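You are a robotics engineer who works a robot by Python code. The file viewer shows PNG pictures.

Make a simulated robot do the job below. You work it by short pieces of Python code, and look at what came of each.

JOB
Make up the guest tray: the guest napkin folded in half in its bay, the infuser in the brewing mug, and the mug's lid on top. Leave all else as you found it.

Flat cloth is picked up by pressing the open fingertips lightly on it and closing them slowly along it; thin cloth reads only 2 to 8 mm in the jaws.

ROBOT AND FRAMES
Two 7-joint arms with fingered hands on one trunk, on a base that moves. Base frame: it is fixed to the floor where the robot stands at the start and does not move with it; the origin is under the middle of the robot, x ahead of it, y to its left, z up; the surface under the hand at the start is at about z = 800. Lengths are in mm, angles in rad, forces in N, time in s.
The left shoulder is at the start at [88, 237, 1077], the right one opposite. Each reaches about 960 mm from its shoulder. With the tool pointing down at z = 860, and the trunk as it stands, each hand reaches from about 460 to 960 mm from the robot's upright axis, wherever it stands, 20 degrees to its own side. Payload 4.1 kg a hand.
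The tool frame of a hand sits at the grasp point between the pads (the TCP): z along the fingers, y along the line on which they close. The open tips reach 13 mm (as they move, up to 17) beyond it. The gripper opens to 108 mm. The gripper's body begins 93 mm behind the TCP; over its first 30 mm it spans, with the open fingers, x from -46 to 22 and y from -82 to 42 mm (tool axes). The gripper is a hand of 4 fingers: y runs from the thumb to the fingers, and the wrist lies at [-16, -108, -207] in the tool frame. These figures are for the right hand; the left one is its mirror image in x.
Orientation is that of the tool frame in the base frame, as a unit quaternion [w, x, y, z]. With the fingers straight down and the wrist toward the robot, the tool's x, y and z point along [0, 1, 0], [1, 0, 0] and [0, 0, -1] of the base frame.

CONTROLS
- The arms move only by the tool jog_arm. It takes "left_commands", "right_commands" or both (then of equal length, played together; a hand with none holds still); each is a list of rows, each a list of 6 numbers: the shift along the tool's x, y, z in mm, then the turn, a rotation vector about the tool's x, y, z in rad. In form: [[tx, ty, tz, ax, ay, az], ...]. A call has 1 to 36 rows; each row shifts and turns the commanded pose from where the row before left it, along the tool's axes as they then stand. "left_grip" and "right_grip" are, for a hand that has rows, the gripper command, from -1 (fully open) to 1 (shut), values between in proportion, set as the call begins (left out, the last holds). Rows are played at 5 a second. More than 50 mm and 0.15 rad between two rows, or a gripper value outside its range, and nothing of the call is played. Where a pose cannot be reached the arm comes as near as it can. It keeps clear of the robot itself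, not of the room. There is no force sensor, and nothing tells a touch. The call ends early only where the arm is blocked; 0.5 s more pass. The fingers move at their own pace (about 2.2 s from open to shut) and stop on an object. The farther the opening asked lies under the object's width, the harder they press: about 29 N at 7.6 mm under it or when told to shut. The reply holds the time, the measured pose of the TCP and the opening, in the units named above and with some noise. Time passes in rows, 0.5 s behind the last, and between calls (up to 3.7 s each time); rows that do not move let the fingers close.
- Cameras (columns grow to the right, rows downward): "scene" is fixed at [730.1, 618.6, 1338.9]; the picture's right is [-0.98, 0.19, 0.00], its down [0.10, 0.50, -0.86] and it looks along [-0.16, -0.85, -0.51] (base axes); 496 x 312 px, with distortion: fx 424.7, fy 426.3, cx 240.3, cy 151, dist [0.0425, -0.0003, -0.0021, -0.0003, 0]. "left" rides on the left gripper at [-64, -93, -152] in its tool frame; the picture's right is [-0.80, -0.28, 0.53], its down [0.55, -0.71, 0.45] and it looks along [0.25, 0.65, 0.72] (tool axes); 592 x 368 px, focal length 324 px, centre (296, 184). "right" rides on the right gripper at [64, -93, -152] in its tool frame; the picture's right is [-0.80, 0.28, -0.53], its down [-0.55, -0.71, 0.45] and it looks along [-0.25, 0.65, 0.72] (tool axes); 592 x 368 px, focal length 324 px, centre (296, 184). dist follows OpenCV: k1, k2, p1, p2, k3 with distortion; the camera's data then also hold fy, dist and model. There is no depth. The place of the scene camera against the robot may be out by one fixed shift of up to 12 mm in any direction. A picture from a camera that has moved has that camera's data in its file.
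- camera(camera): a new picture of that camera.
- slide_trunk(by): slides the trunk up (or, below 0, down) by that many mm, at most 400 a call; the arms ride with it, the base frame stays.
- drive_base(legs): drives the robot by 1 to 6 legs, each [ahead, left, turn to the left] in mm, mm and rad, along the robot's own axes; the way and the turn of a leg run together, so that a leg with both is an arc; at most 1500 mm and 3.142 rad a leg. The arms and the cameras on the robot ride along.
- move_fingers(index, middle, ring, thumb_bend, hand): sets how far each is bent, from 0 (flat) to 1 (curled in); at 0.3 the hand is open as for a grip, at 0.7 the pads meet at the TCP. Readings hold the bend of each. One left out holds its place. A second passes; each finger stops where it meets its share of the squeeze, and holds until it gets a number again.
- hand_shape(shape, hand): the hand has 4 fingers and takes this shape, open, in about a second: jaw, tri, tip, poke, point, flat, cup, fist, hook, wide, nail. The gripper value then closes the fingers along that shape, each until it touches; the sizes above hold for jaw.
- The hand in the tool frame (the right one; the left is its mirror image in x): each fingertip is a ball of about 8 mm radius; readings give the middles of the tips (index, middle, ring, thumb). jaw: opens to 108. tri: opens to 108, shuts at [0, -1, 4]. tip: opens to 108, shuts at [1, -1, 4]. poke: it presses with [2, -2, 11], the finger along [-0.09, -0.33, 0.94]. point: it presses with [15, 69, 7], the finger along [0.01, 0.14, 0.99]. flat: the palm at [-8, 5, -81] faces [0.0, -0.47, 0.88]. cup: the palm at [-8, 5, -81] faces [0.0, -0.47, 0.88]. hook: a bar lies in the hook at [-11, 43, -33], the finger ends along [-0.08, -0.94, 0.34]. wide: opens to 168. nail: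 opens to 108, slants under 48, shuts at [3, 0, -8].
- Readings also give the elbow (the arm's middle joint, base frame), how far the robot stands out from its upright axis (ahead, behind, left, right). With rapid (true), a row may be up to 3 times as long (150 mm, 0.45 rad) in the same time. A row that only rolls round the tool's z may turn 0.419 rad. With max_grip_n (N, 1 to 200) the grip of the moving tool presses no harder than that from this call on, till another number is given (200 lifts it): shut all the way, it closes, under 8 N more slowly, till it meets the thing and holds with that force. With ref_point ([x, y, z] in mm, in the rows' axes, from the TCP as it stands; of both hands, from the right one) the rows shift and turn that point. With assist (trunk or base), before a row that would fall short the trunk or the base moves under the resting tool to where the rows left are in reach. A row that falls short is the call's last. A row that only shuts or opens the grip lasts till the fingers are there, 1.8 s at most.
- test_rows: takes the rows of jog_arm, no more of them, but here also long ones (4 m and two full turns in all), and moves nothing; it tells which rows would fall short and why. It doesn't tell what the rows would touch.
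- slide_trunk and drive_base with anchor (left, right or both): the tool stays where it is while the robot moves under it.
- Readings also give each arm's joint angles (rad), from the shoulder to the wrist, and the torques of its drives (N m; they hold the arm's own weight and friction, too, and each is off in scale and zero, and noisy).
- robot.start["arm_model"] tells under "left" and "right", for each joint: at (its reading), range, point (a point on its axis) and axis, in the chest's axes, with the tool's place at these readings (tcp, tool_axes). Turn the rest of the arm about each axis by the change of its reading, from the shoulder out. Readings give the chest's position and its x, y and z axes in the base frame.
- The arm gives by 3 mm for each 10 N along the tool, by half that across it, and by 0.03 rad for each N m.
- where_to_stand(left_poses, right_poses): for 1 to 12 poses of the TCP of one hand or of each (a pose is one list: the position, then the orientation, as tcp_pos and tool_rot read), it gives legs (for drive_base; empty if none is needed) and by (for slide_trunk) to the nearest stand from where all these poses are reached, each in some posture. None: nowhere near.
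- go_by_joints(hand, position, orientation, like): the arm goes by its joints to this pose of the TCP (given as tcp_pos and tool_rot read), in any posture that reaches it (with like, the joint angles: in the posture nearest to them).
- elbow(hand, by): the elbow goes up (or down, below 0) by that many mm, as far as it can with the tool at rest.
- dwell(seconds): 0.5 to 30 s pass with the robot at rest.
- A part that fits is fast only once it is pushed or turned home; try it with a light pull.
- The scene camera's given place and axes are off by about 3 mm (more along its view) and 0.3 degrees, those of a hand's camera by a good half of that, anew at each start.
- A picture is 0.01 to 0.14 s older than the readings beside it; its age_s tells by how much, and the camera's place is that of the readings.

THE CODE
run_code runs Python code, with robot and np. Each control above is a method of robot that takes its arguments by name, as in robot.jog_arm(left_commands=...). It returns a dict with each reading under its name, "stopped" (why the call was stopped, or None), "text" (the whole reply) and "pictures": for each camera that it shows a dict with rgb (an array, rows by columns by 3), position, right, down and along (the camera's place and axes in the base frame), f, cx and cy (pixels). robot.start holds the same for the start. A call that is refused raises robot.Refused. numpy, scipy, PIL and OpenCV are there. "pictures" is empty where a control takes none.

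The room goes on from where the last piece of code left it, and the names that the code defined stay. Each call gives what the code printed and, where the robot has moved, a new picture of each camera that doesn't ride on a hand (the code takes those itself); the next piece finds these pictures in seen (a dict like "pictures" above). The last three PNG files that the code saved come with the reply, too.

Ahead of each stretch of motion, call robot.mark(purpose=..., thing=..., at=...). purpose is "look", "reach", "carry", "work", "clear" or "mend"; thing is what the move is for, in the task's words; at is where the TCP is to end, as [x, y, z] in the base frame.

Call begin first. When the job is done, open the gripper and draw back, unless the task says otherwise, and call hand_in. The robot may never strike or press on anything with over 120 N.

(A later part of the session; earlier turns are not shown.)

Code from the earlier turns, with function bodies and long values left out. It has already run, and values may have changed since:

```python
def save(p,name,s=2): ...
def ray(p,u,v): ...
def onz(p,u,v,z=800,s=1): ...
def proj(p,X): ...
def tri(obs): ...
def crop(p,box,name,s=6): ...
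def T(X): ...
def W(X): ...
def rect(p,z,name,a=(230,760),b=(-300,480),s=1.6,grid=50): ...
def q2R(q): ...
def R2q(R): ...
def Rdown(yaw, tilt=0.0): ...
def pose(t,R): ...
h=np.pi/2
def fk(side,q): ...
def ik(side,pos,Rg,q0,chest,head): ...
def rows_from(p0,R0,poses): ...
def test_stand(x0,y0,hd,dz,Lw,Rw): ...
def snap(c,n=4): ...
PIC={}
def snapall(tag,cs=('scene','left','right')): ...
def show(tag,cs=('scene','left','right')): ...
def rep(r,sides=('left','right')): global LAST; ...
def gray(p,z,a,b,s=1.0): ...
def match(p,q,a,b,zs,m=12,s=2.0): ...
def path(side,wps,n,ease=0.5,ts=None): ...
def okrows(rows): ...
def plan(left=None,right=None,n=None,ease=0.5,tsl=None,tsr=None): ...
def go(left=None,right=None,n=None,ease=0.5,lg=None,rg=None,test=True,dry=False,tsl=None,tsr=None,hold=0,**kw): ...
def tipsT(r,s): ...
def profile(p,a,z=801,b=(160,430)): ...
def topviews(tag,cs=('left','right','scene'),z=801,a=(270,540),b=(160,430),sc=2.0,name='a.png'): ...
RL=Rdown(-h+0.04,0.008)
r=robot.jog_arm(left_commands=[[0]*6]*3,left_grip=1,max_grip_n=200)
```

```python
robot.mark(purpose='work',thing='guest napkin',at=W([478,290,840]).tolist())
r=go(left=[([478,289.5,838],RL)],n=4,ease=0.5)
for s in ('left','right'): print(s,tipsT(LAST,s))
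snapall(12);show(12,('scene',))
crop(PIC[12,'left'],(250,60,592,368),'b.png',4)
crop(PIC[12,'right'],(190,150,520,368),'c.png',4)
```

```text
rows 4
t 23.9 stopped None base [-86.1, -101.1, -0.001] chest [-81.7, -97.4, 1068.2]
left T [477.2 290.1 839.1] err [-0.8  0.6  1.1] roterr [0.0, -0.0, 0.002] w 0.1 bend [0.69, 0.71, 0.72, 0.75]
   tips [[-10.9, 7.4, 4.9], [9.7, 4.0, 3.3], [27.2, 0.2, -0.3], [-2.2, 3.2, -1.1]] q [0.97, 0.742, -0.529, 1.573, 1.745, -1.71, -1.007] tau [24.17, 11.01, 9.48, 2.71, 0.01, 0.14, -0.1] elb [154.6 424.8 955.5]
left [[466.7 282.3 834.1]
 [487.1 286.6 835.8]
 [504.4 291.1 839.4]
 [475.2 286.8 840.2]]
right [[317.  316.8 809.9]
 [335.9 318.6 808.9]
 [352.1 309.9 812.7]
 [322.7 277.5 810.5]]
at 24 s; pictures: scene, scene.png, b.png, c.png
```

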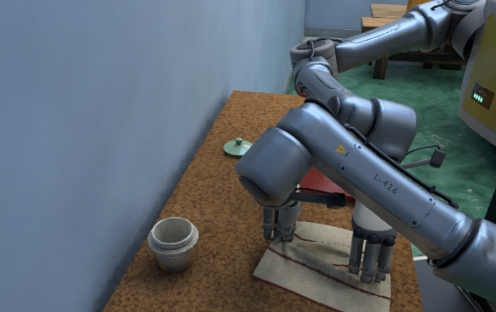

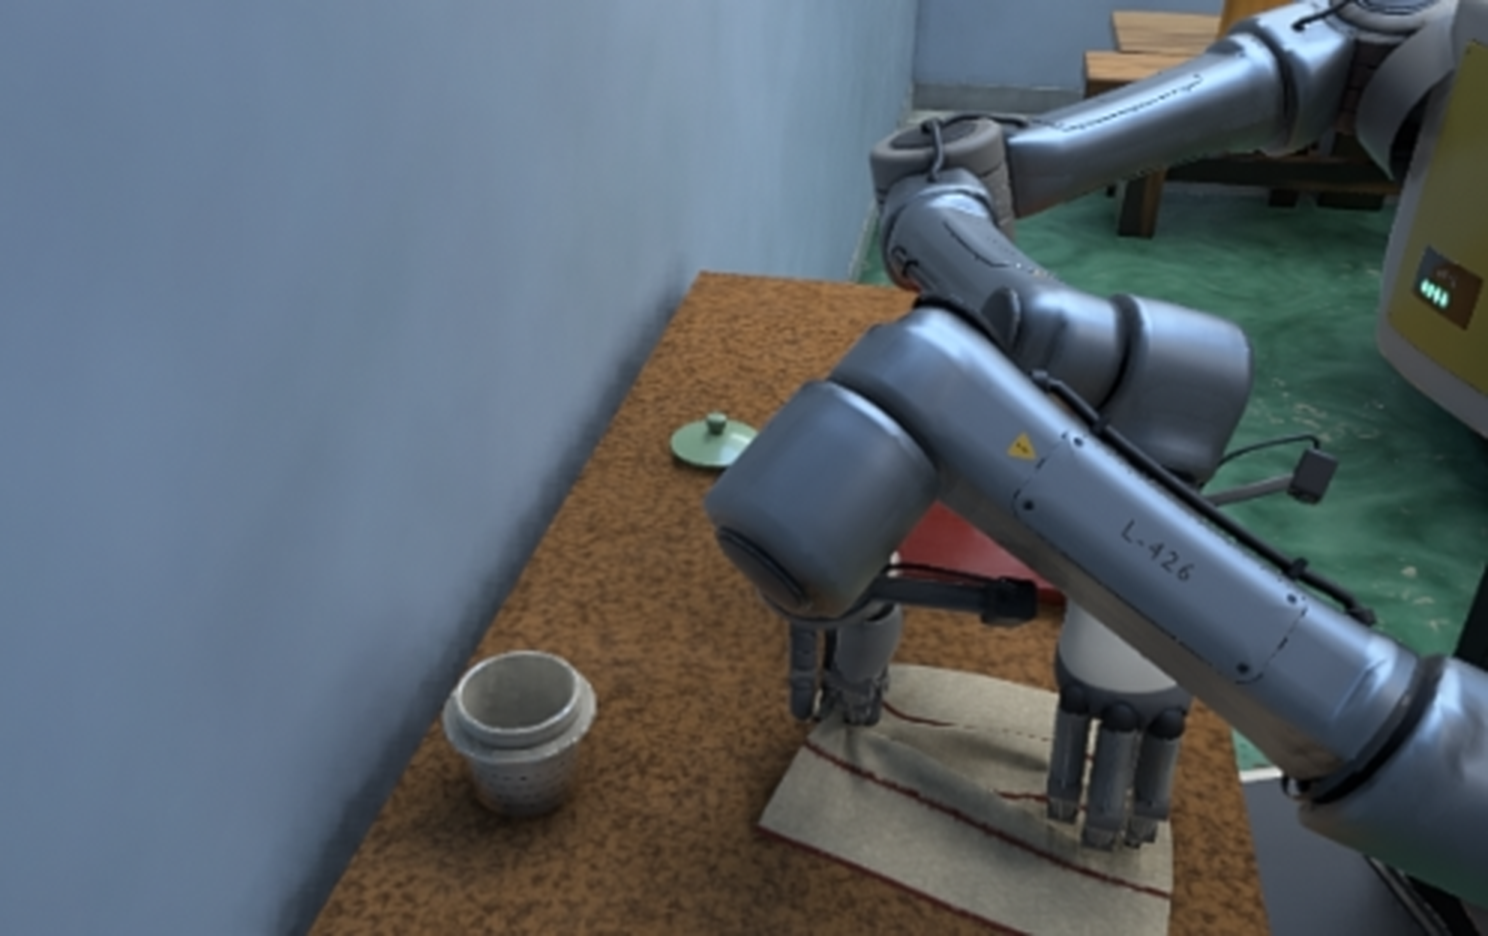

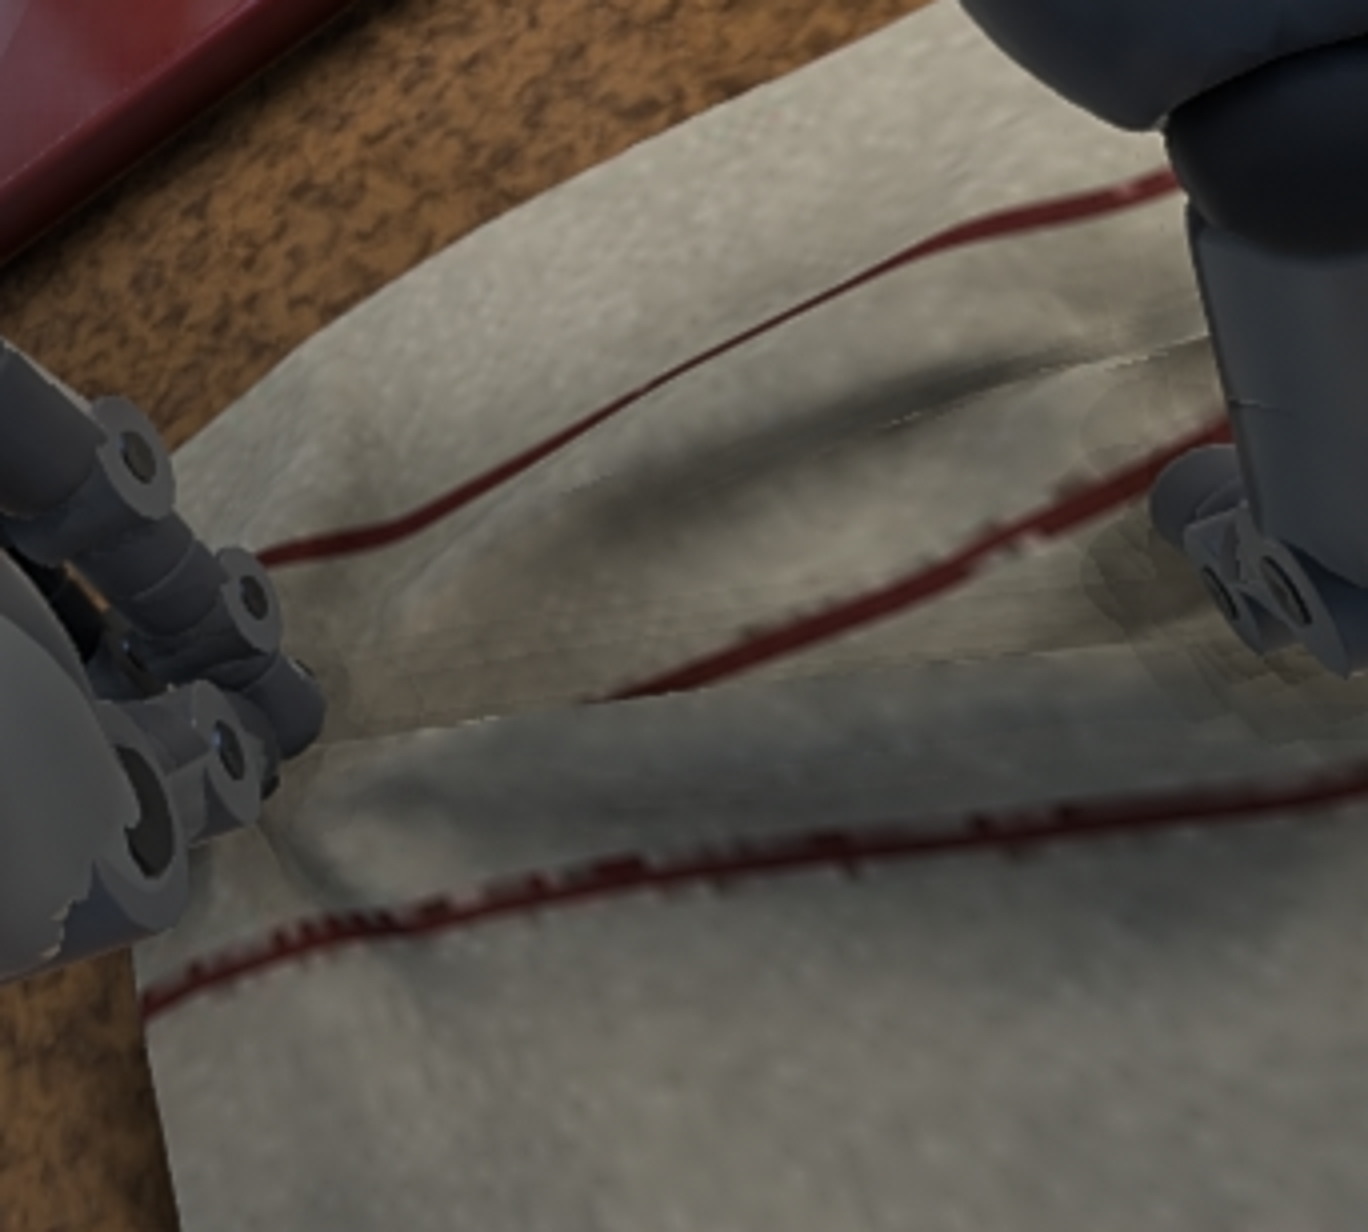

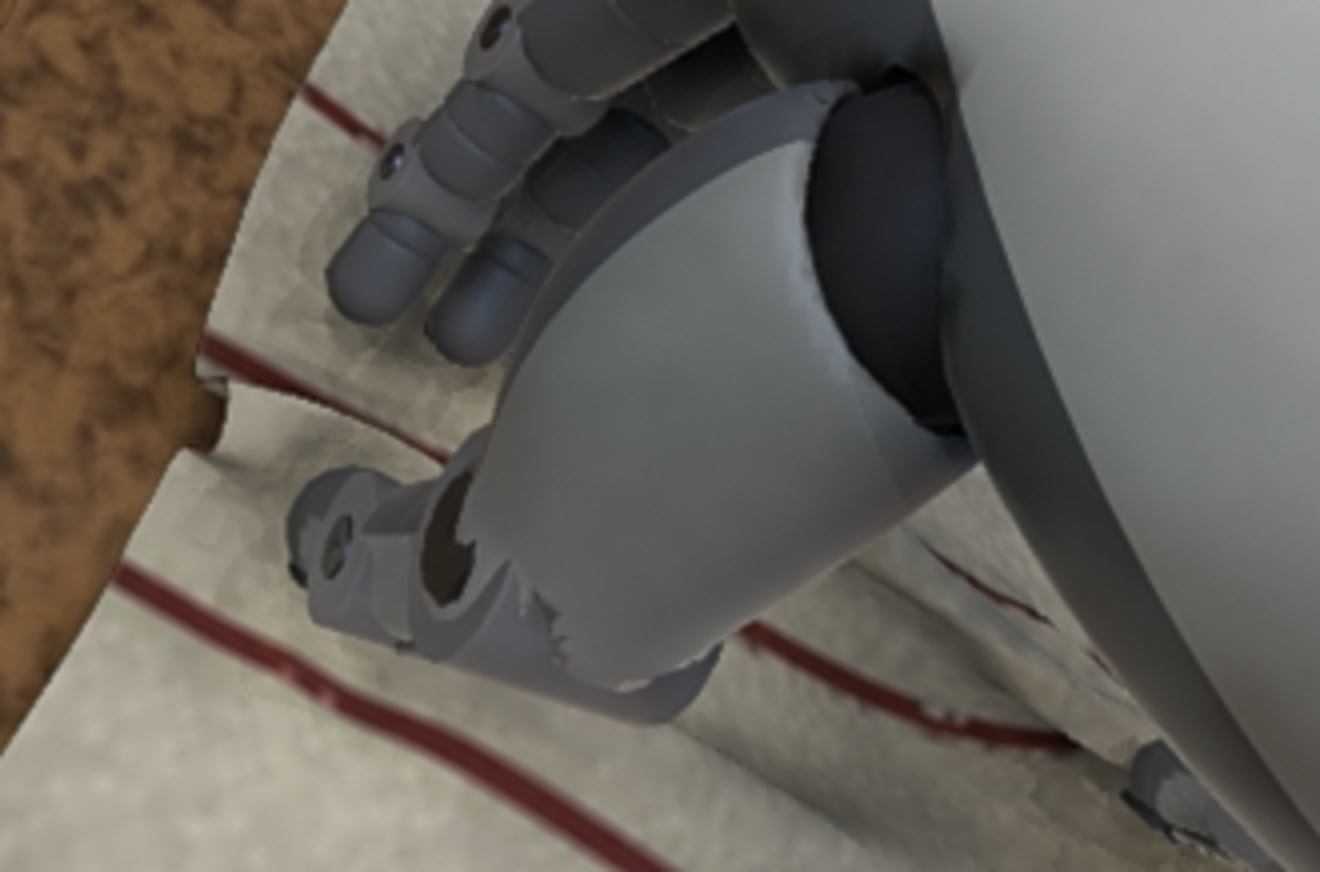

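```python
robot.mark(purpose='mend',thing='guest napkin',at=W([476,297,826]).tolist())
RL=Rdown(-h+0.04,-0.12);RR=Rdown(h-0.12,0.12)
r=go(left=[([476,299,826],RL)],right=[([324.5,296.8,811.3],RR)],n=4,hold=1,ease=0.5,lg=0.17)
for s in ('left','right'): print(s,tipsT(LAST,s))
snapall(13);topviews(13)
crop(PIC[13,'left'],(250,60,592,368),'b.png',4)
crop(PIC[13,'right'],(190,150,520,368),'c.png',4)
```

```text
rows 4
t 25.6 stopped None base [-86.1, -101.1, -0.001] chest [-81.7, -97.1, 1068.2]
left T [475.5 299.8 828.6] err [-0.5  0.8  2.6] roterr [0.002, -0.004, 0.002] w 45.2 bend [0.54, 0.53, 0.53, 0.54]
   tips [[-9.5, 30.1, 4.0], [10.3, 31.1, 3.5], [27.4, 30.4, -0.8], [3.6, -31.4, 2.3]] q [0.932, 0.735, -0.478, 1.484, 1.819, -1.71, -1.096] tau [24.61, 12.46, 8.98, 3.2, 0.06, 0.15, -0.08] elb [146.8 427.6 943.1]
right T [324.8 299.4 816.3] err [0.3 2.6 5. ] roterr [-0.007, -0.001, 0.003] w 57.0 bend [0.51, 0.5, 0.51, 0.49]
   tips [[9.2, 34.2, 4.0], [-10.5, 33.4, 4.1], [-27.9, 35.2, 0.4], [-2.7, -33.7, 2.3]] q [1.339, 0.239, -1.14, 1.569, -2.176, 1.026, -2.59] tau [20.54, 4.53, 6.94, 1.5, 0.61, 0.86, -0.27] elb [ 464.2 -135.8  997.6]
left [[467.2 269.1 828.2]
 [487.  269.  828.8]
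 [504.1 270.9 832.9]
 [477.8 330.8 822.6]]
right [[319.7 334.7 816.3]
 [339.2 331.6 815.8]
 [356.7 331.  819.5]
 [323.6 266.1 810.2]]
at 26 s; pictures: scene, a.png, b.png, c.png
```

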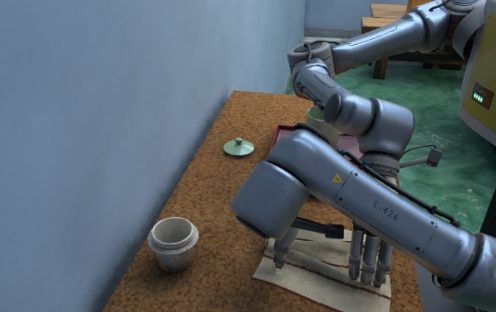

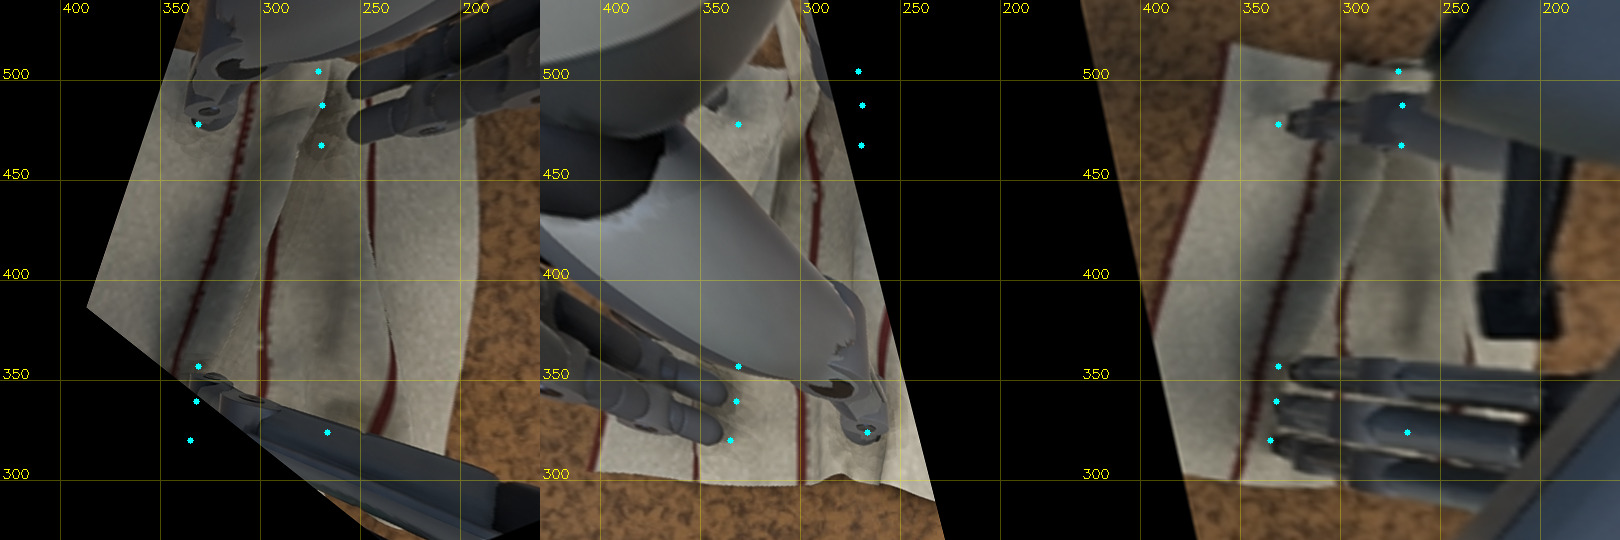

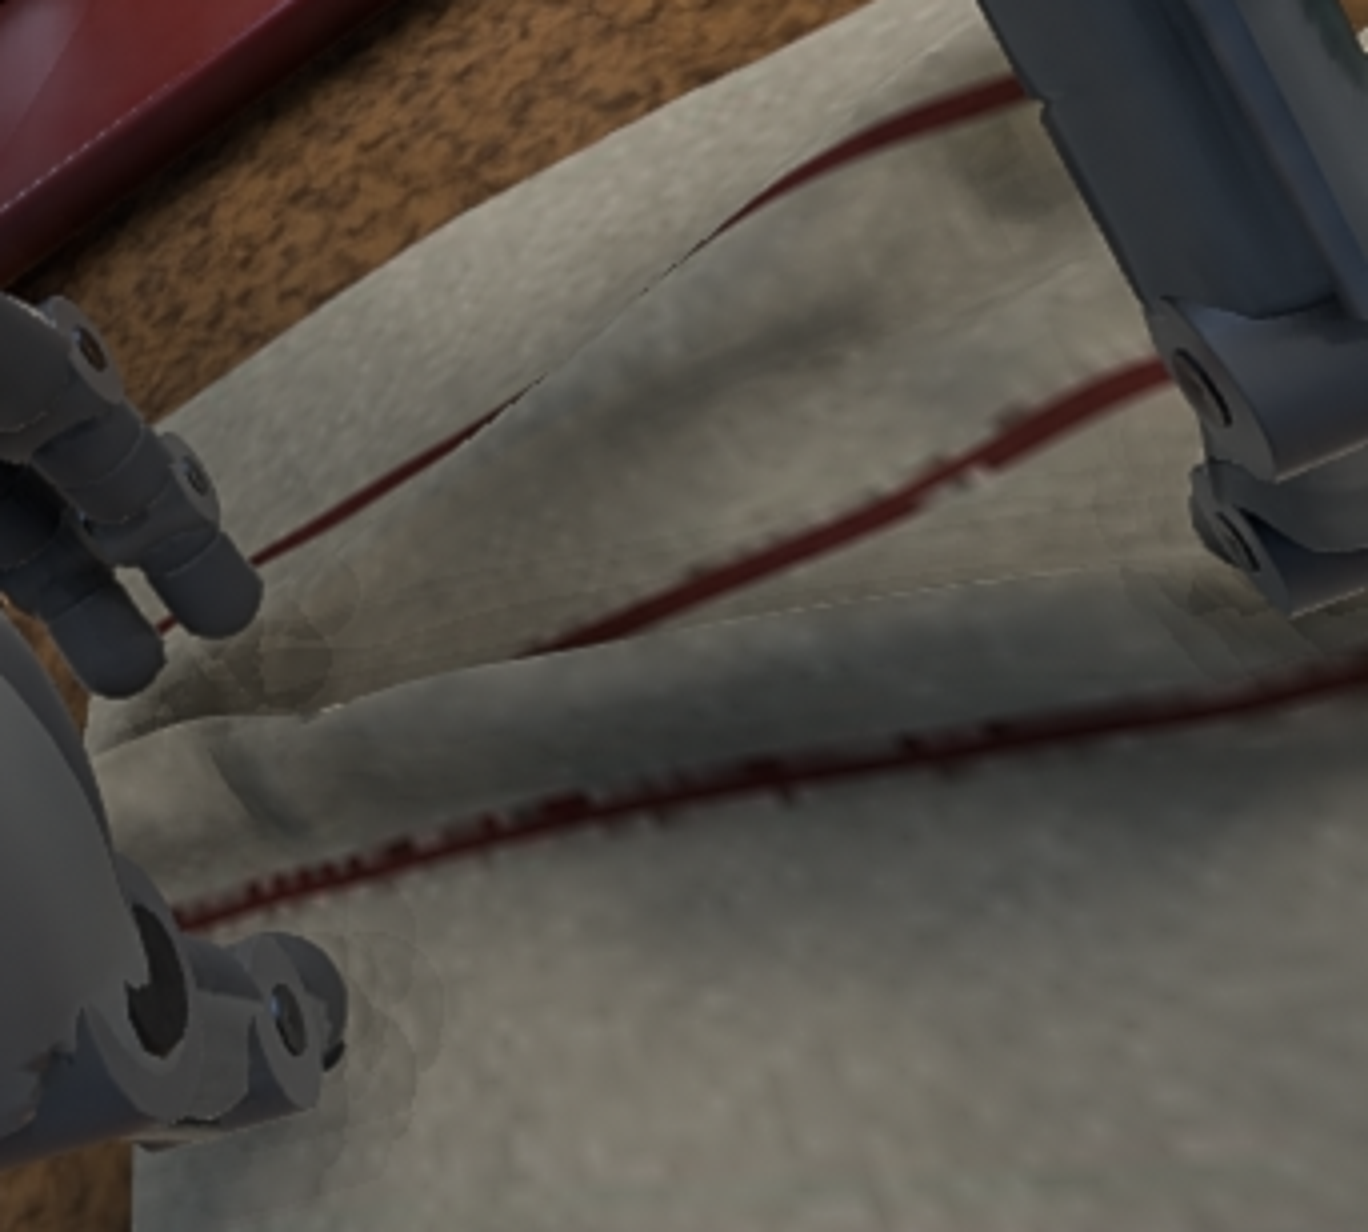

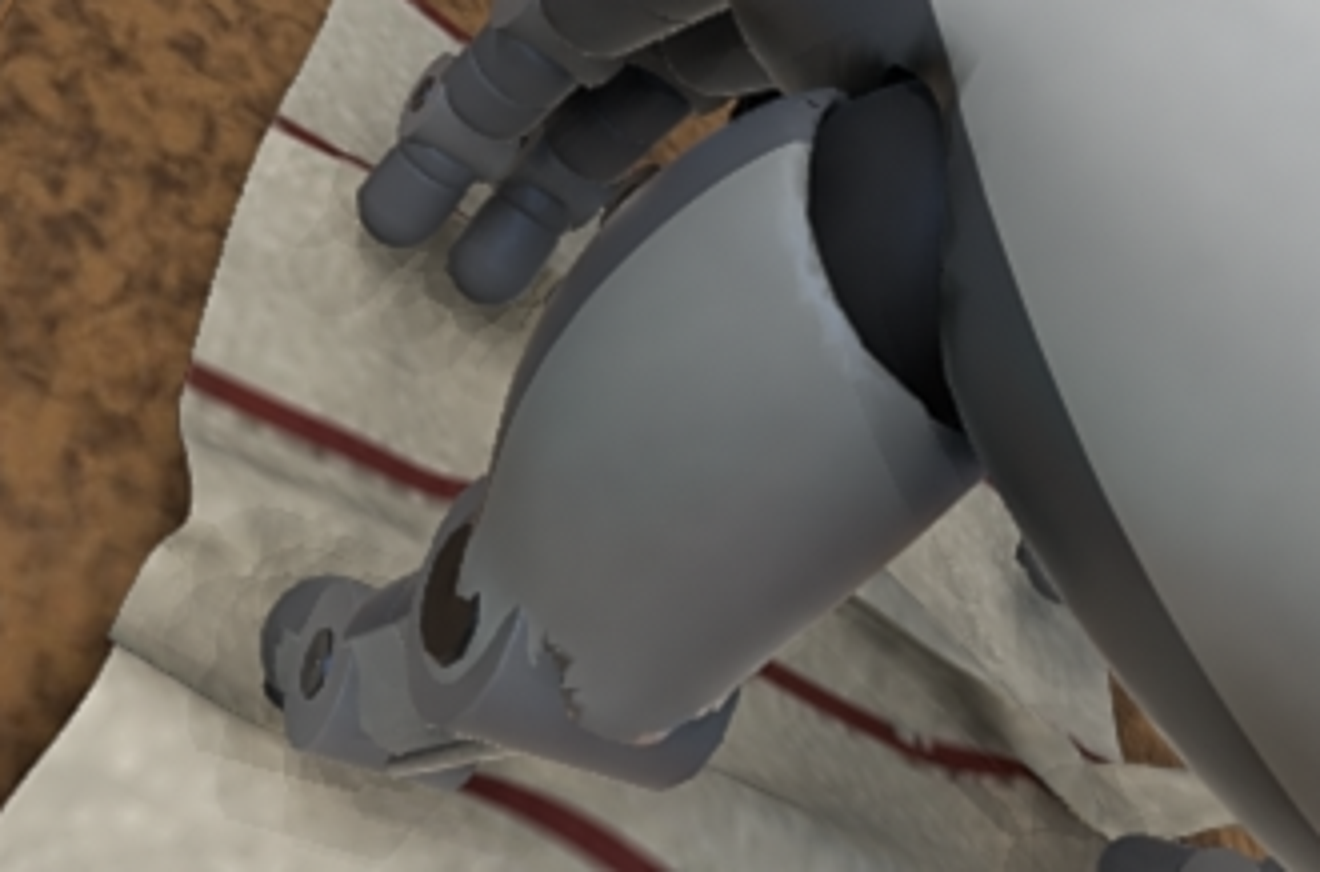

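```python
robot.mark(purpose='mend',thing='guest napkin',at=W([478,350,818]).tolist())
RL=Rdown(-h+0.04,-0.2)
r=go(left=[([480,311,822],RL),([480,312,815],RL),([480,352,815],RL)],right=[([324.5,296.8,811.5],RR),([324.5,296.8,811.5],RR),([324.5,286,811.5],RR)],n=10,ease=0.0,tsl=[.2,.4,1],tsr=[.2,.4,1])
for s in ('left','right'): print(s,tipsT(LAST,s))
snapall(14);topviews(14)
crop(PIC[14,'left'],(250,60,592,368),'b.png',4)
crop(PIC[14,'right'],(190,150,520,368),'c.png',4)
```

```text
rows 10
t 28.3 stopped None base [-86.2, -101.1, -0.001] chest [-81.5, -97.9, 1068.2]
left T [479.3 353.5 818.7] err [-0.7  1.5  3.7] roterr [0.002, -0.003, -0.003] w 45.2 bend [0.54, 0.53, 0.53, 0.54]
   tips [[-9.5, 30.1, 4.0], [10.3, 31.1, 3.5], [27.4, 30.4, -0.8], [2.4, -29.6, 3.2]] q [0.96, 0.733, -0.436, 1.246, 1.861, -1.791, -1.279] tau [22.63, 14.66, 5.8, 2.84, -0.97, -0.35, -0.11] elb [155.7 423.6 947.8]
right T [323.5 289.2 817.5] err [-1.   3.2  6. ] roterr [-0.007, -0.001, 0.003] w 51.8 bend [0.51, 0.5, 0.51, 0.53]
   tips [[9.2, 34.2, 4.0], [-10.5, 33.4, 4.1], [-27.9, 35.2, 0.4], [-2.4, -33.0, 4.7]] q [1.335, 0.264, -1.14, 1.606, -2.176, 1.035, -2.576] tau [19.97, 5.83, 6.33, 1.23, 0.81, 0.8, -0.19] elb [ 472.7 -146.3  998.7]
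left [[470.9 322.9 820.8]
 [490.7 322.7 821.4]
 [507.7 324.8 825.4]
 [480.6 381.9 809.7]]
right [[318.4 324.5 817.5]
 [337.8 321.4 817. ]
 [355.3 320.7 820.7]
 [322.  256.9 809.1]]
at 28 s; pictures: scene, a.png, b.png, c.png
```

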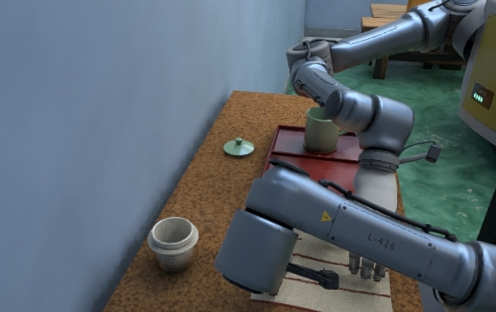

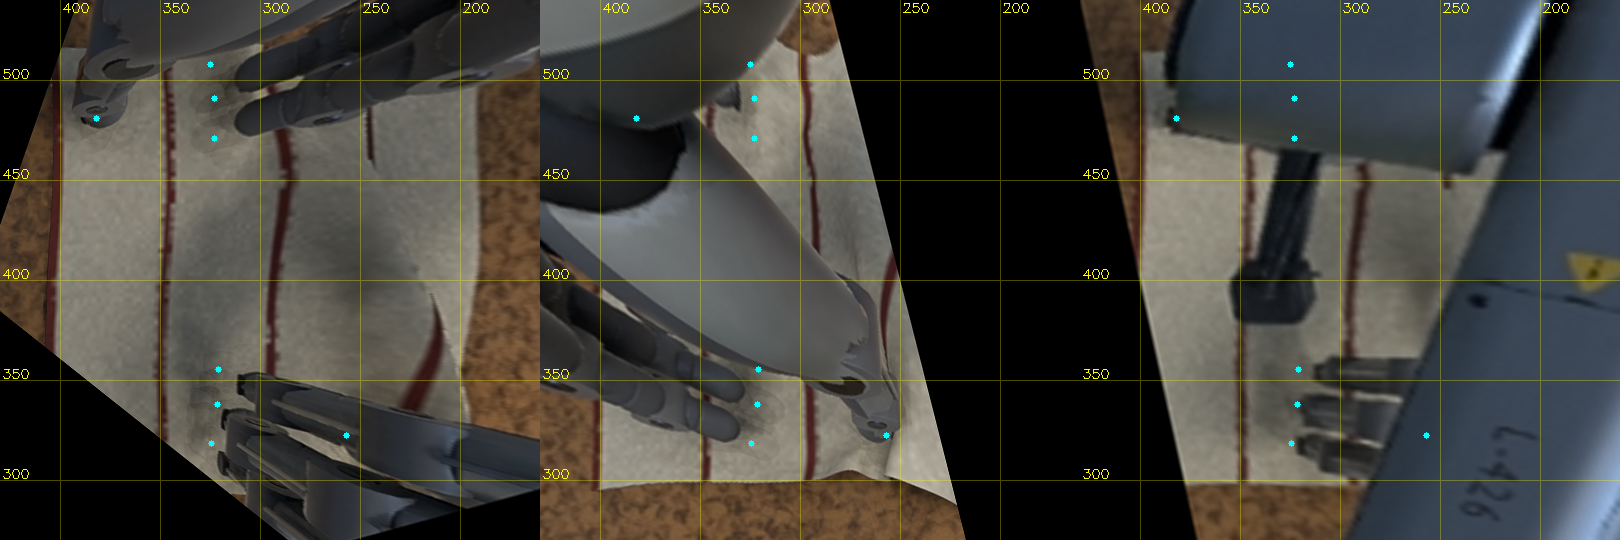

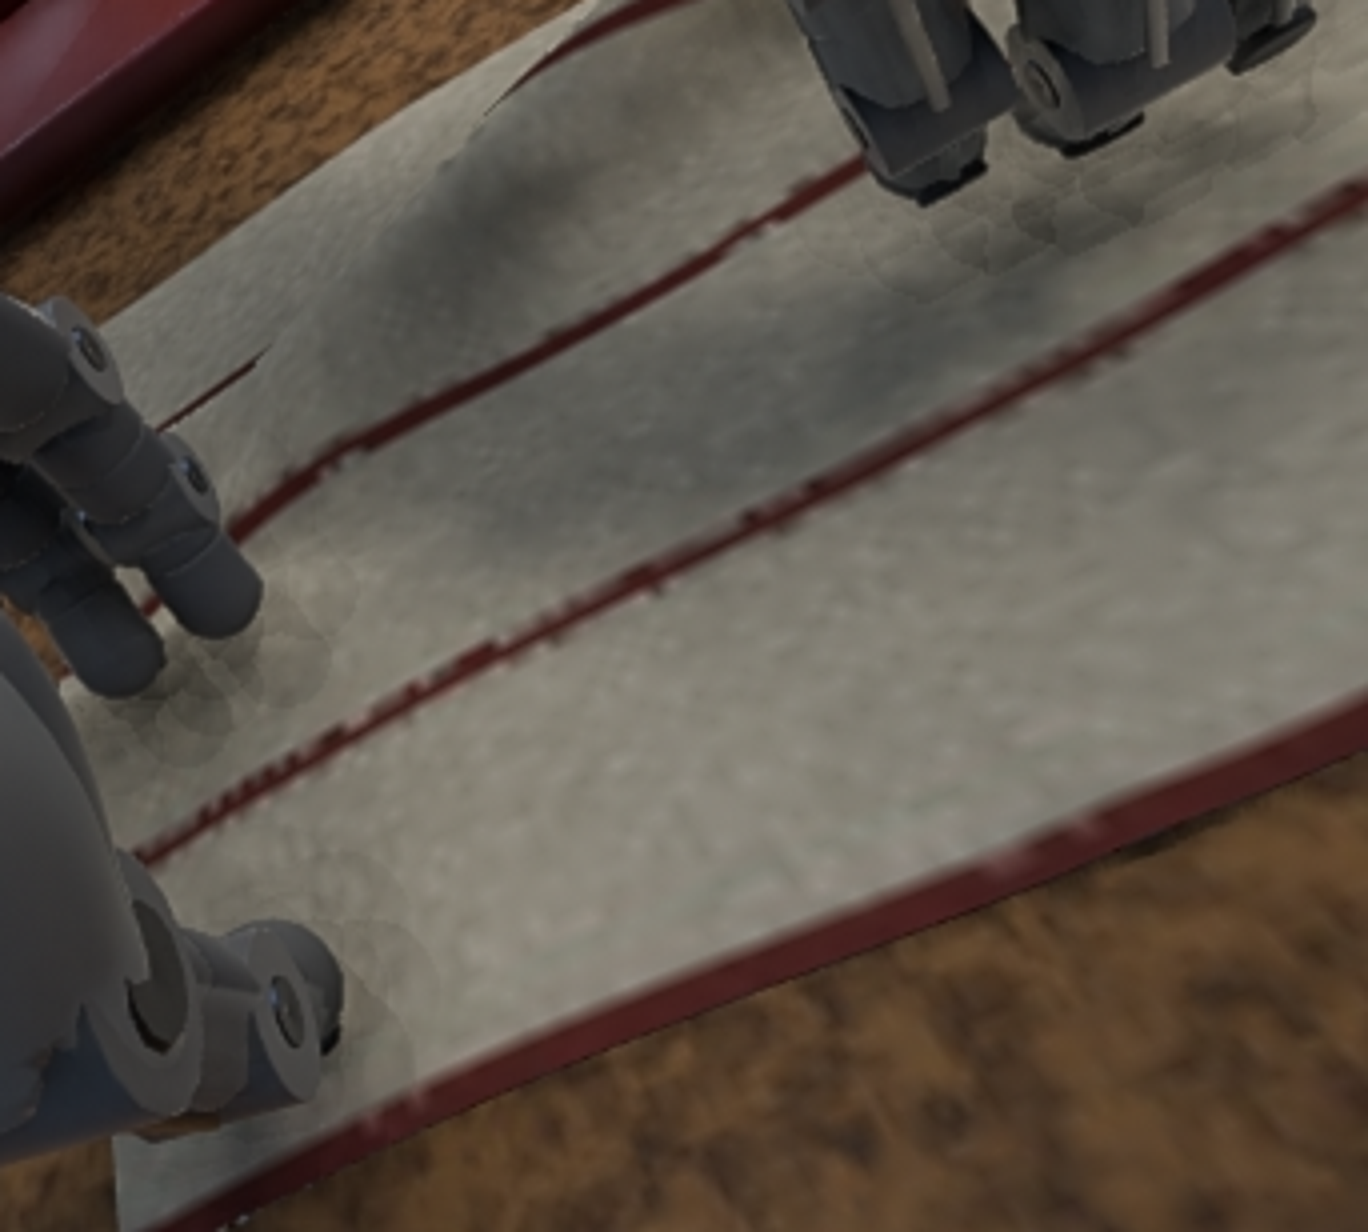

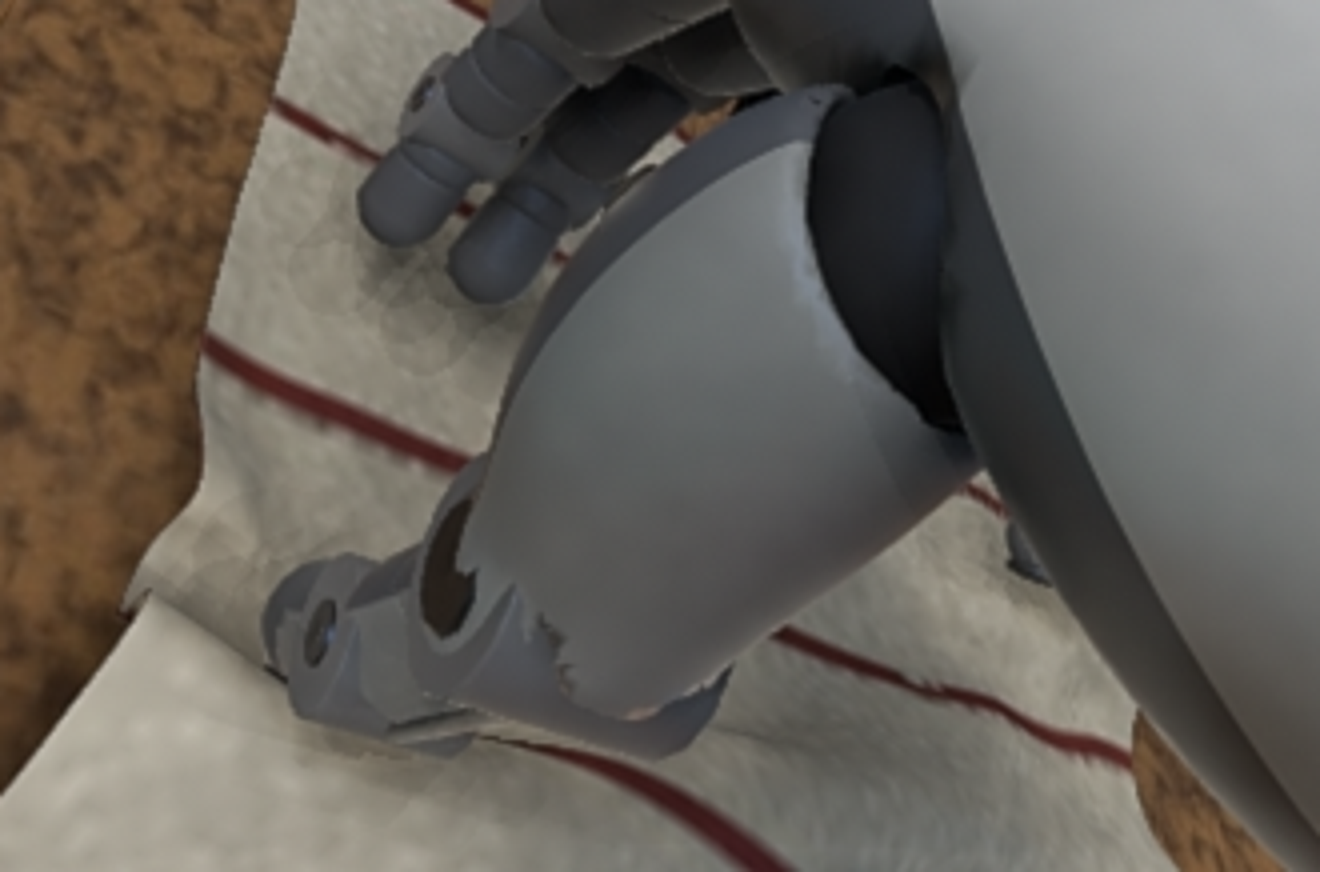

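```python
robot.mark(purpose='mend',thing='guest napkin',at=W([350,227,816]).tolist())
r=go(right=[([328,284,830],RR),([345,255,832],RR),([350,247,813.5],RR),([350,245,813.2],RR),([349,226,813.2],RR)],n=12,ease=0.0,tsr=[2/12,4/12,7/12,8/12,1])
for s in ('left','right'): print(s,tipsT(LAST,s))
snapall(15);topviews(15)
for key in [(15,'left'),(15,'right')]:
    for a in (305,326,360,400,450,478,500): print(key,a,profile(PIC[key],a))
show(15,('left','right'))
```

```text
rows 12
t 31.2 stopped None base [-86.1, -101.1, -0.001] chest [-81.5, -98.3, 1068.4]
right T [349.8 230.  817.6] err [0.8 4.  4.4] roterr [0.001, -0.001, 0.003] w 51.8 bend [0.51, 0.5, 0.51, 0.52]
   tips [[9.2, 34.2, 4.0], [-10.5, 33.4, 4.1], [-27.9, 35.2, 0.4], [-3.7, -31.5, 3.6]] q [1.276, 0.424, -1.129, 1.768, -2.159, 1.028, -2.585] tau [21.27, 4.88, 7.92, 1.62, 0.87, 0.42, -0.11] elb [ 493.8 -206.9  994.8]
left [[471.  321.6 822.3]
 [490.8 321.4 822.9]
 [507.9 323.6 826.9]
 [480.4 382.2 812. ]]
right [[344.6 265.3 817.9]
 [364.1 262.3 817.4]
 [381.6 261.6 821.1]
 [349.8 199.  810.2]]
(15, 'left') 305 [174.8, 198.0, 314.8, 322.2, 326.8, 329.2]
(15, 'left') 326 [166.2, 172.2, 172.5, 190.0, 227.2, 270.8, 276.0, 326.0, 330.2, 355.8]
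(15, 'left') 360 [191.8, 220.2, 222.5, 223.0, 226.2, 230.2, 240.5, 244.8, 253.8, 276.8, 282.5, 332.0, 337.0, 387.0]
(15, 'left') 400 [190.5, 204.8, 208.0, 282.0, 287.8, 336.5, 342.2, 392.0]
(15, 'left') 450 [189.5, 271.8, 278.5, 342.0, 346.5, 395.8]
(15, 'left') 478 [190.5, 242.5, 246.8, 265.8, 273.0, 283.0, 284.5, 285.0, 287.2, 302.2, 312.2, 344.8, 349.8, 384.0, 385.2, 385.8, 390.5, 399.2]
(15, 'left') 500 [177.0, 193.2, 200.2, 215.0, 277.2, 283.8, 312.8, 346.8, 351.2, 368.2, 370.0, 385.8, 387.8, 388.8, 392.0, 401.2]
(15, 'right') 305 [331.5, 373.5]
(15, 'right') 326 [172.5, 220.0, 223.5, 269.2, 275.0, 322.2, 326.0, 377.0]
(15, 'right') 360 [190.2, 221.0, 225.8, 274.5, 278.8, 328.2, 332.8, 381.8]
(15, 'right') 400 [192.5, 199.0, 199.5, 309.5, 310.2, 312.8, 313.2, 316.5, 353.8, 365.2, 377.8, 382.0, 397.2, 408.0]
(15, 'right') 450 [196.2, 373.8, 378.0, 391.5, 408.0]
(15, 'right') 478 [203.2, 241.8, 246.5, 302.0, 421.2]
(15, 'right') 500 [209.0, 243.0, 248.0, 288.8]
at 31 s; pictures: scene, a.png, left.png, right.png
```

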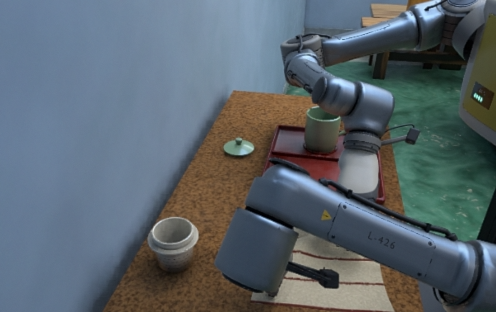

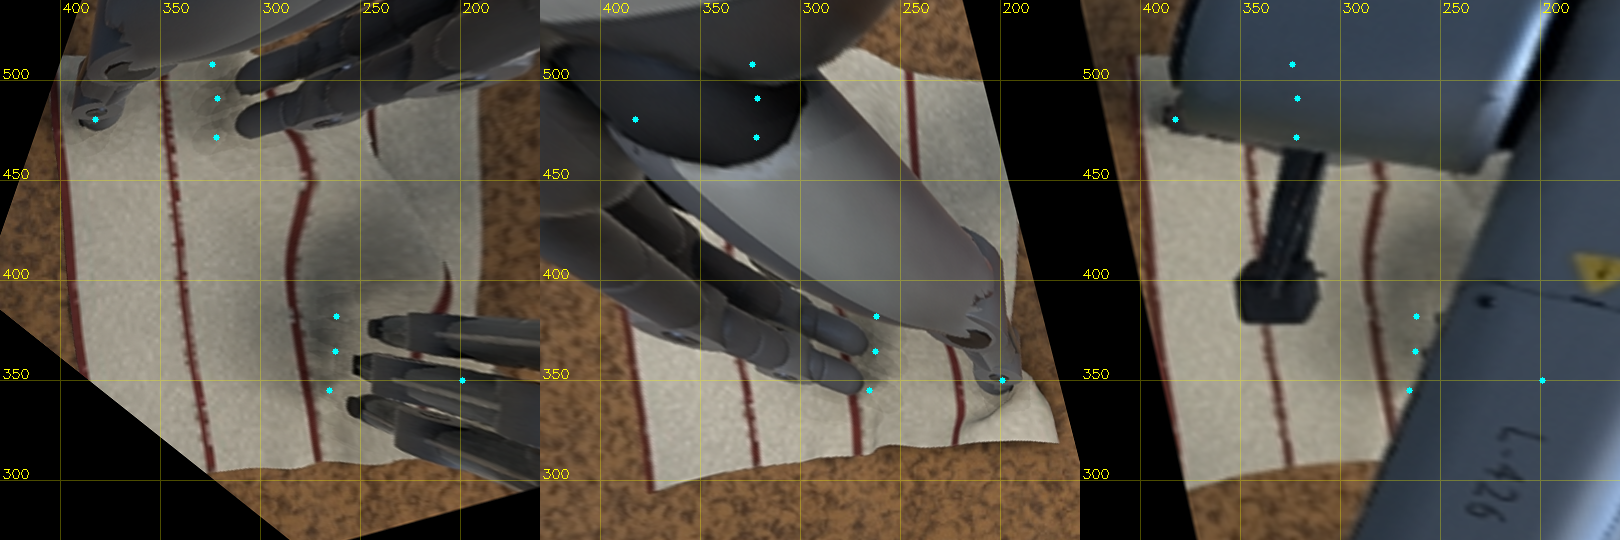

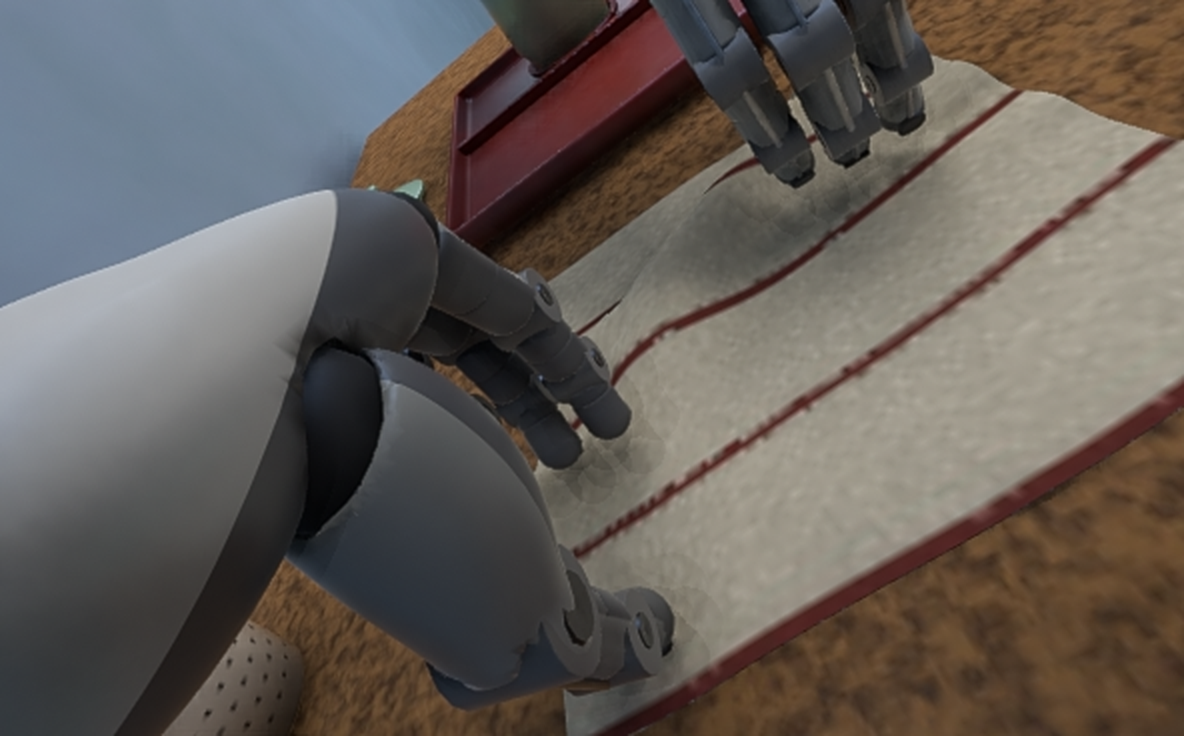

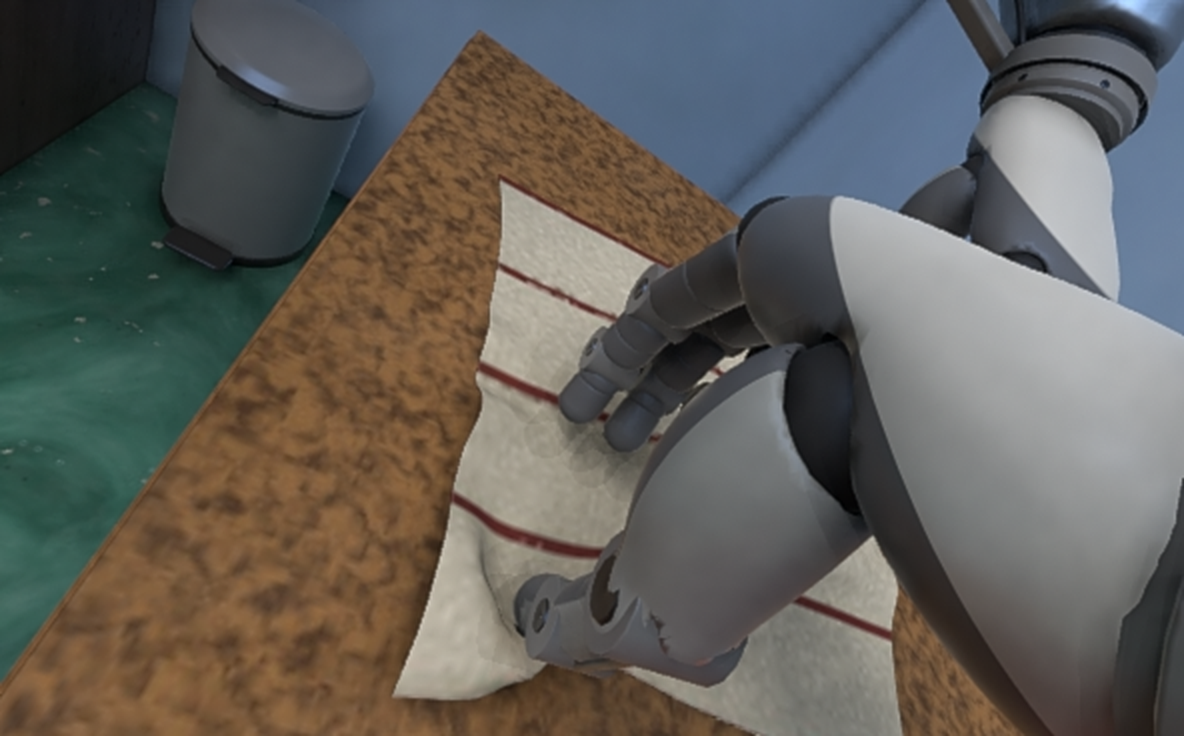

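```python
robot.mark(purpose='mend',thing='guest napkin',at=W([504,234,820]).tolist())
RL2=Rdown(-h+0.04,0.22)
r=go(left=[([480,345,845],Rdown(-h+0.04,-0.15)),([476,250,846],Rdown(-h+0.04,0.2)),([475,238,816],RL2),([477,238,815.5],RL2),([507,235,815.5],RL2)],n=15,ease=0.0,tsl=[2/15,6/15,9/15,10/15,1])
for s in ('left','right'): print(s,tipsT(LAST,s))
snapall(16);topviews(16,a=(280,560))
show(16,('left','scene'))
```

```text
rows 15
t 34.7 stopped None base [-86.2, -101.1, -0.001] chest [-83.4, -99.0, 1068.0]
left T [504.3 236.  817.8] err [-2.7  1.   2.3] roterr [-0.004, 0.005, -0.003] w 44.3 bend [0.54, 0.53, 0.53, 0.54]
   tips [[-7.7, 30.1, 4.1], [10.3, 31.1, 3.5], [27.4, 30.4, -0.8], [2.2, -31.0, 2.3]] q [1.051, 0.634, -0.7, 1.618, 1.55, -1.684, -0.873] tau [22.44, 8.07, 8.29, 2.36, -1.32, 1.32, -0.22] elb [194.8 394.1 957.2]
left [[497.6 207.2 807.3]
 [515.6 206.7 807.7]
 [532.7 207.1 812.1]
 [505.3 266.8 822.2]]
right [[344.3 264.9 818.1]
 [363.8 261.8 817.6]
 [381.3 261.1 821.2]
 [348.6 195.2 812. ]]
at 35 s; pictures: scene, a.png, left.png, scene.png
```

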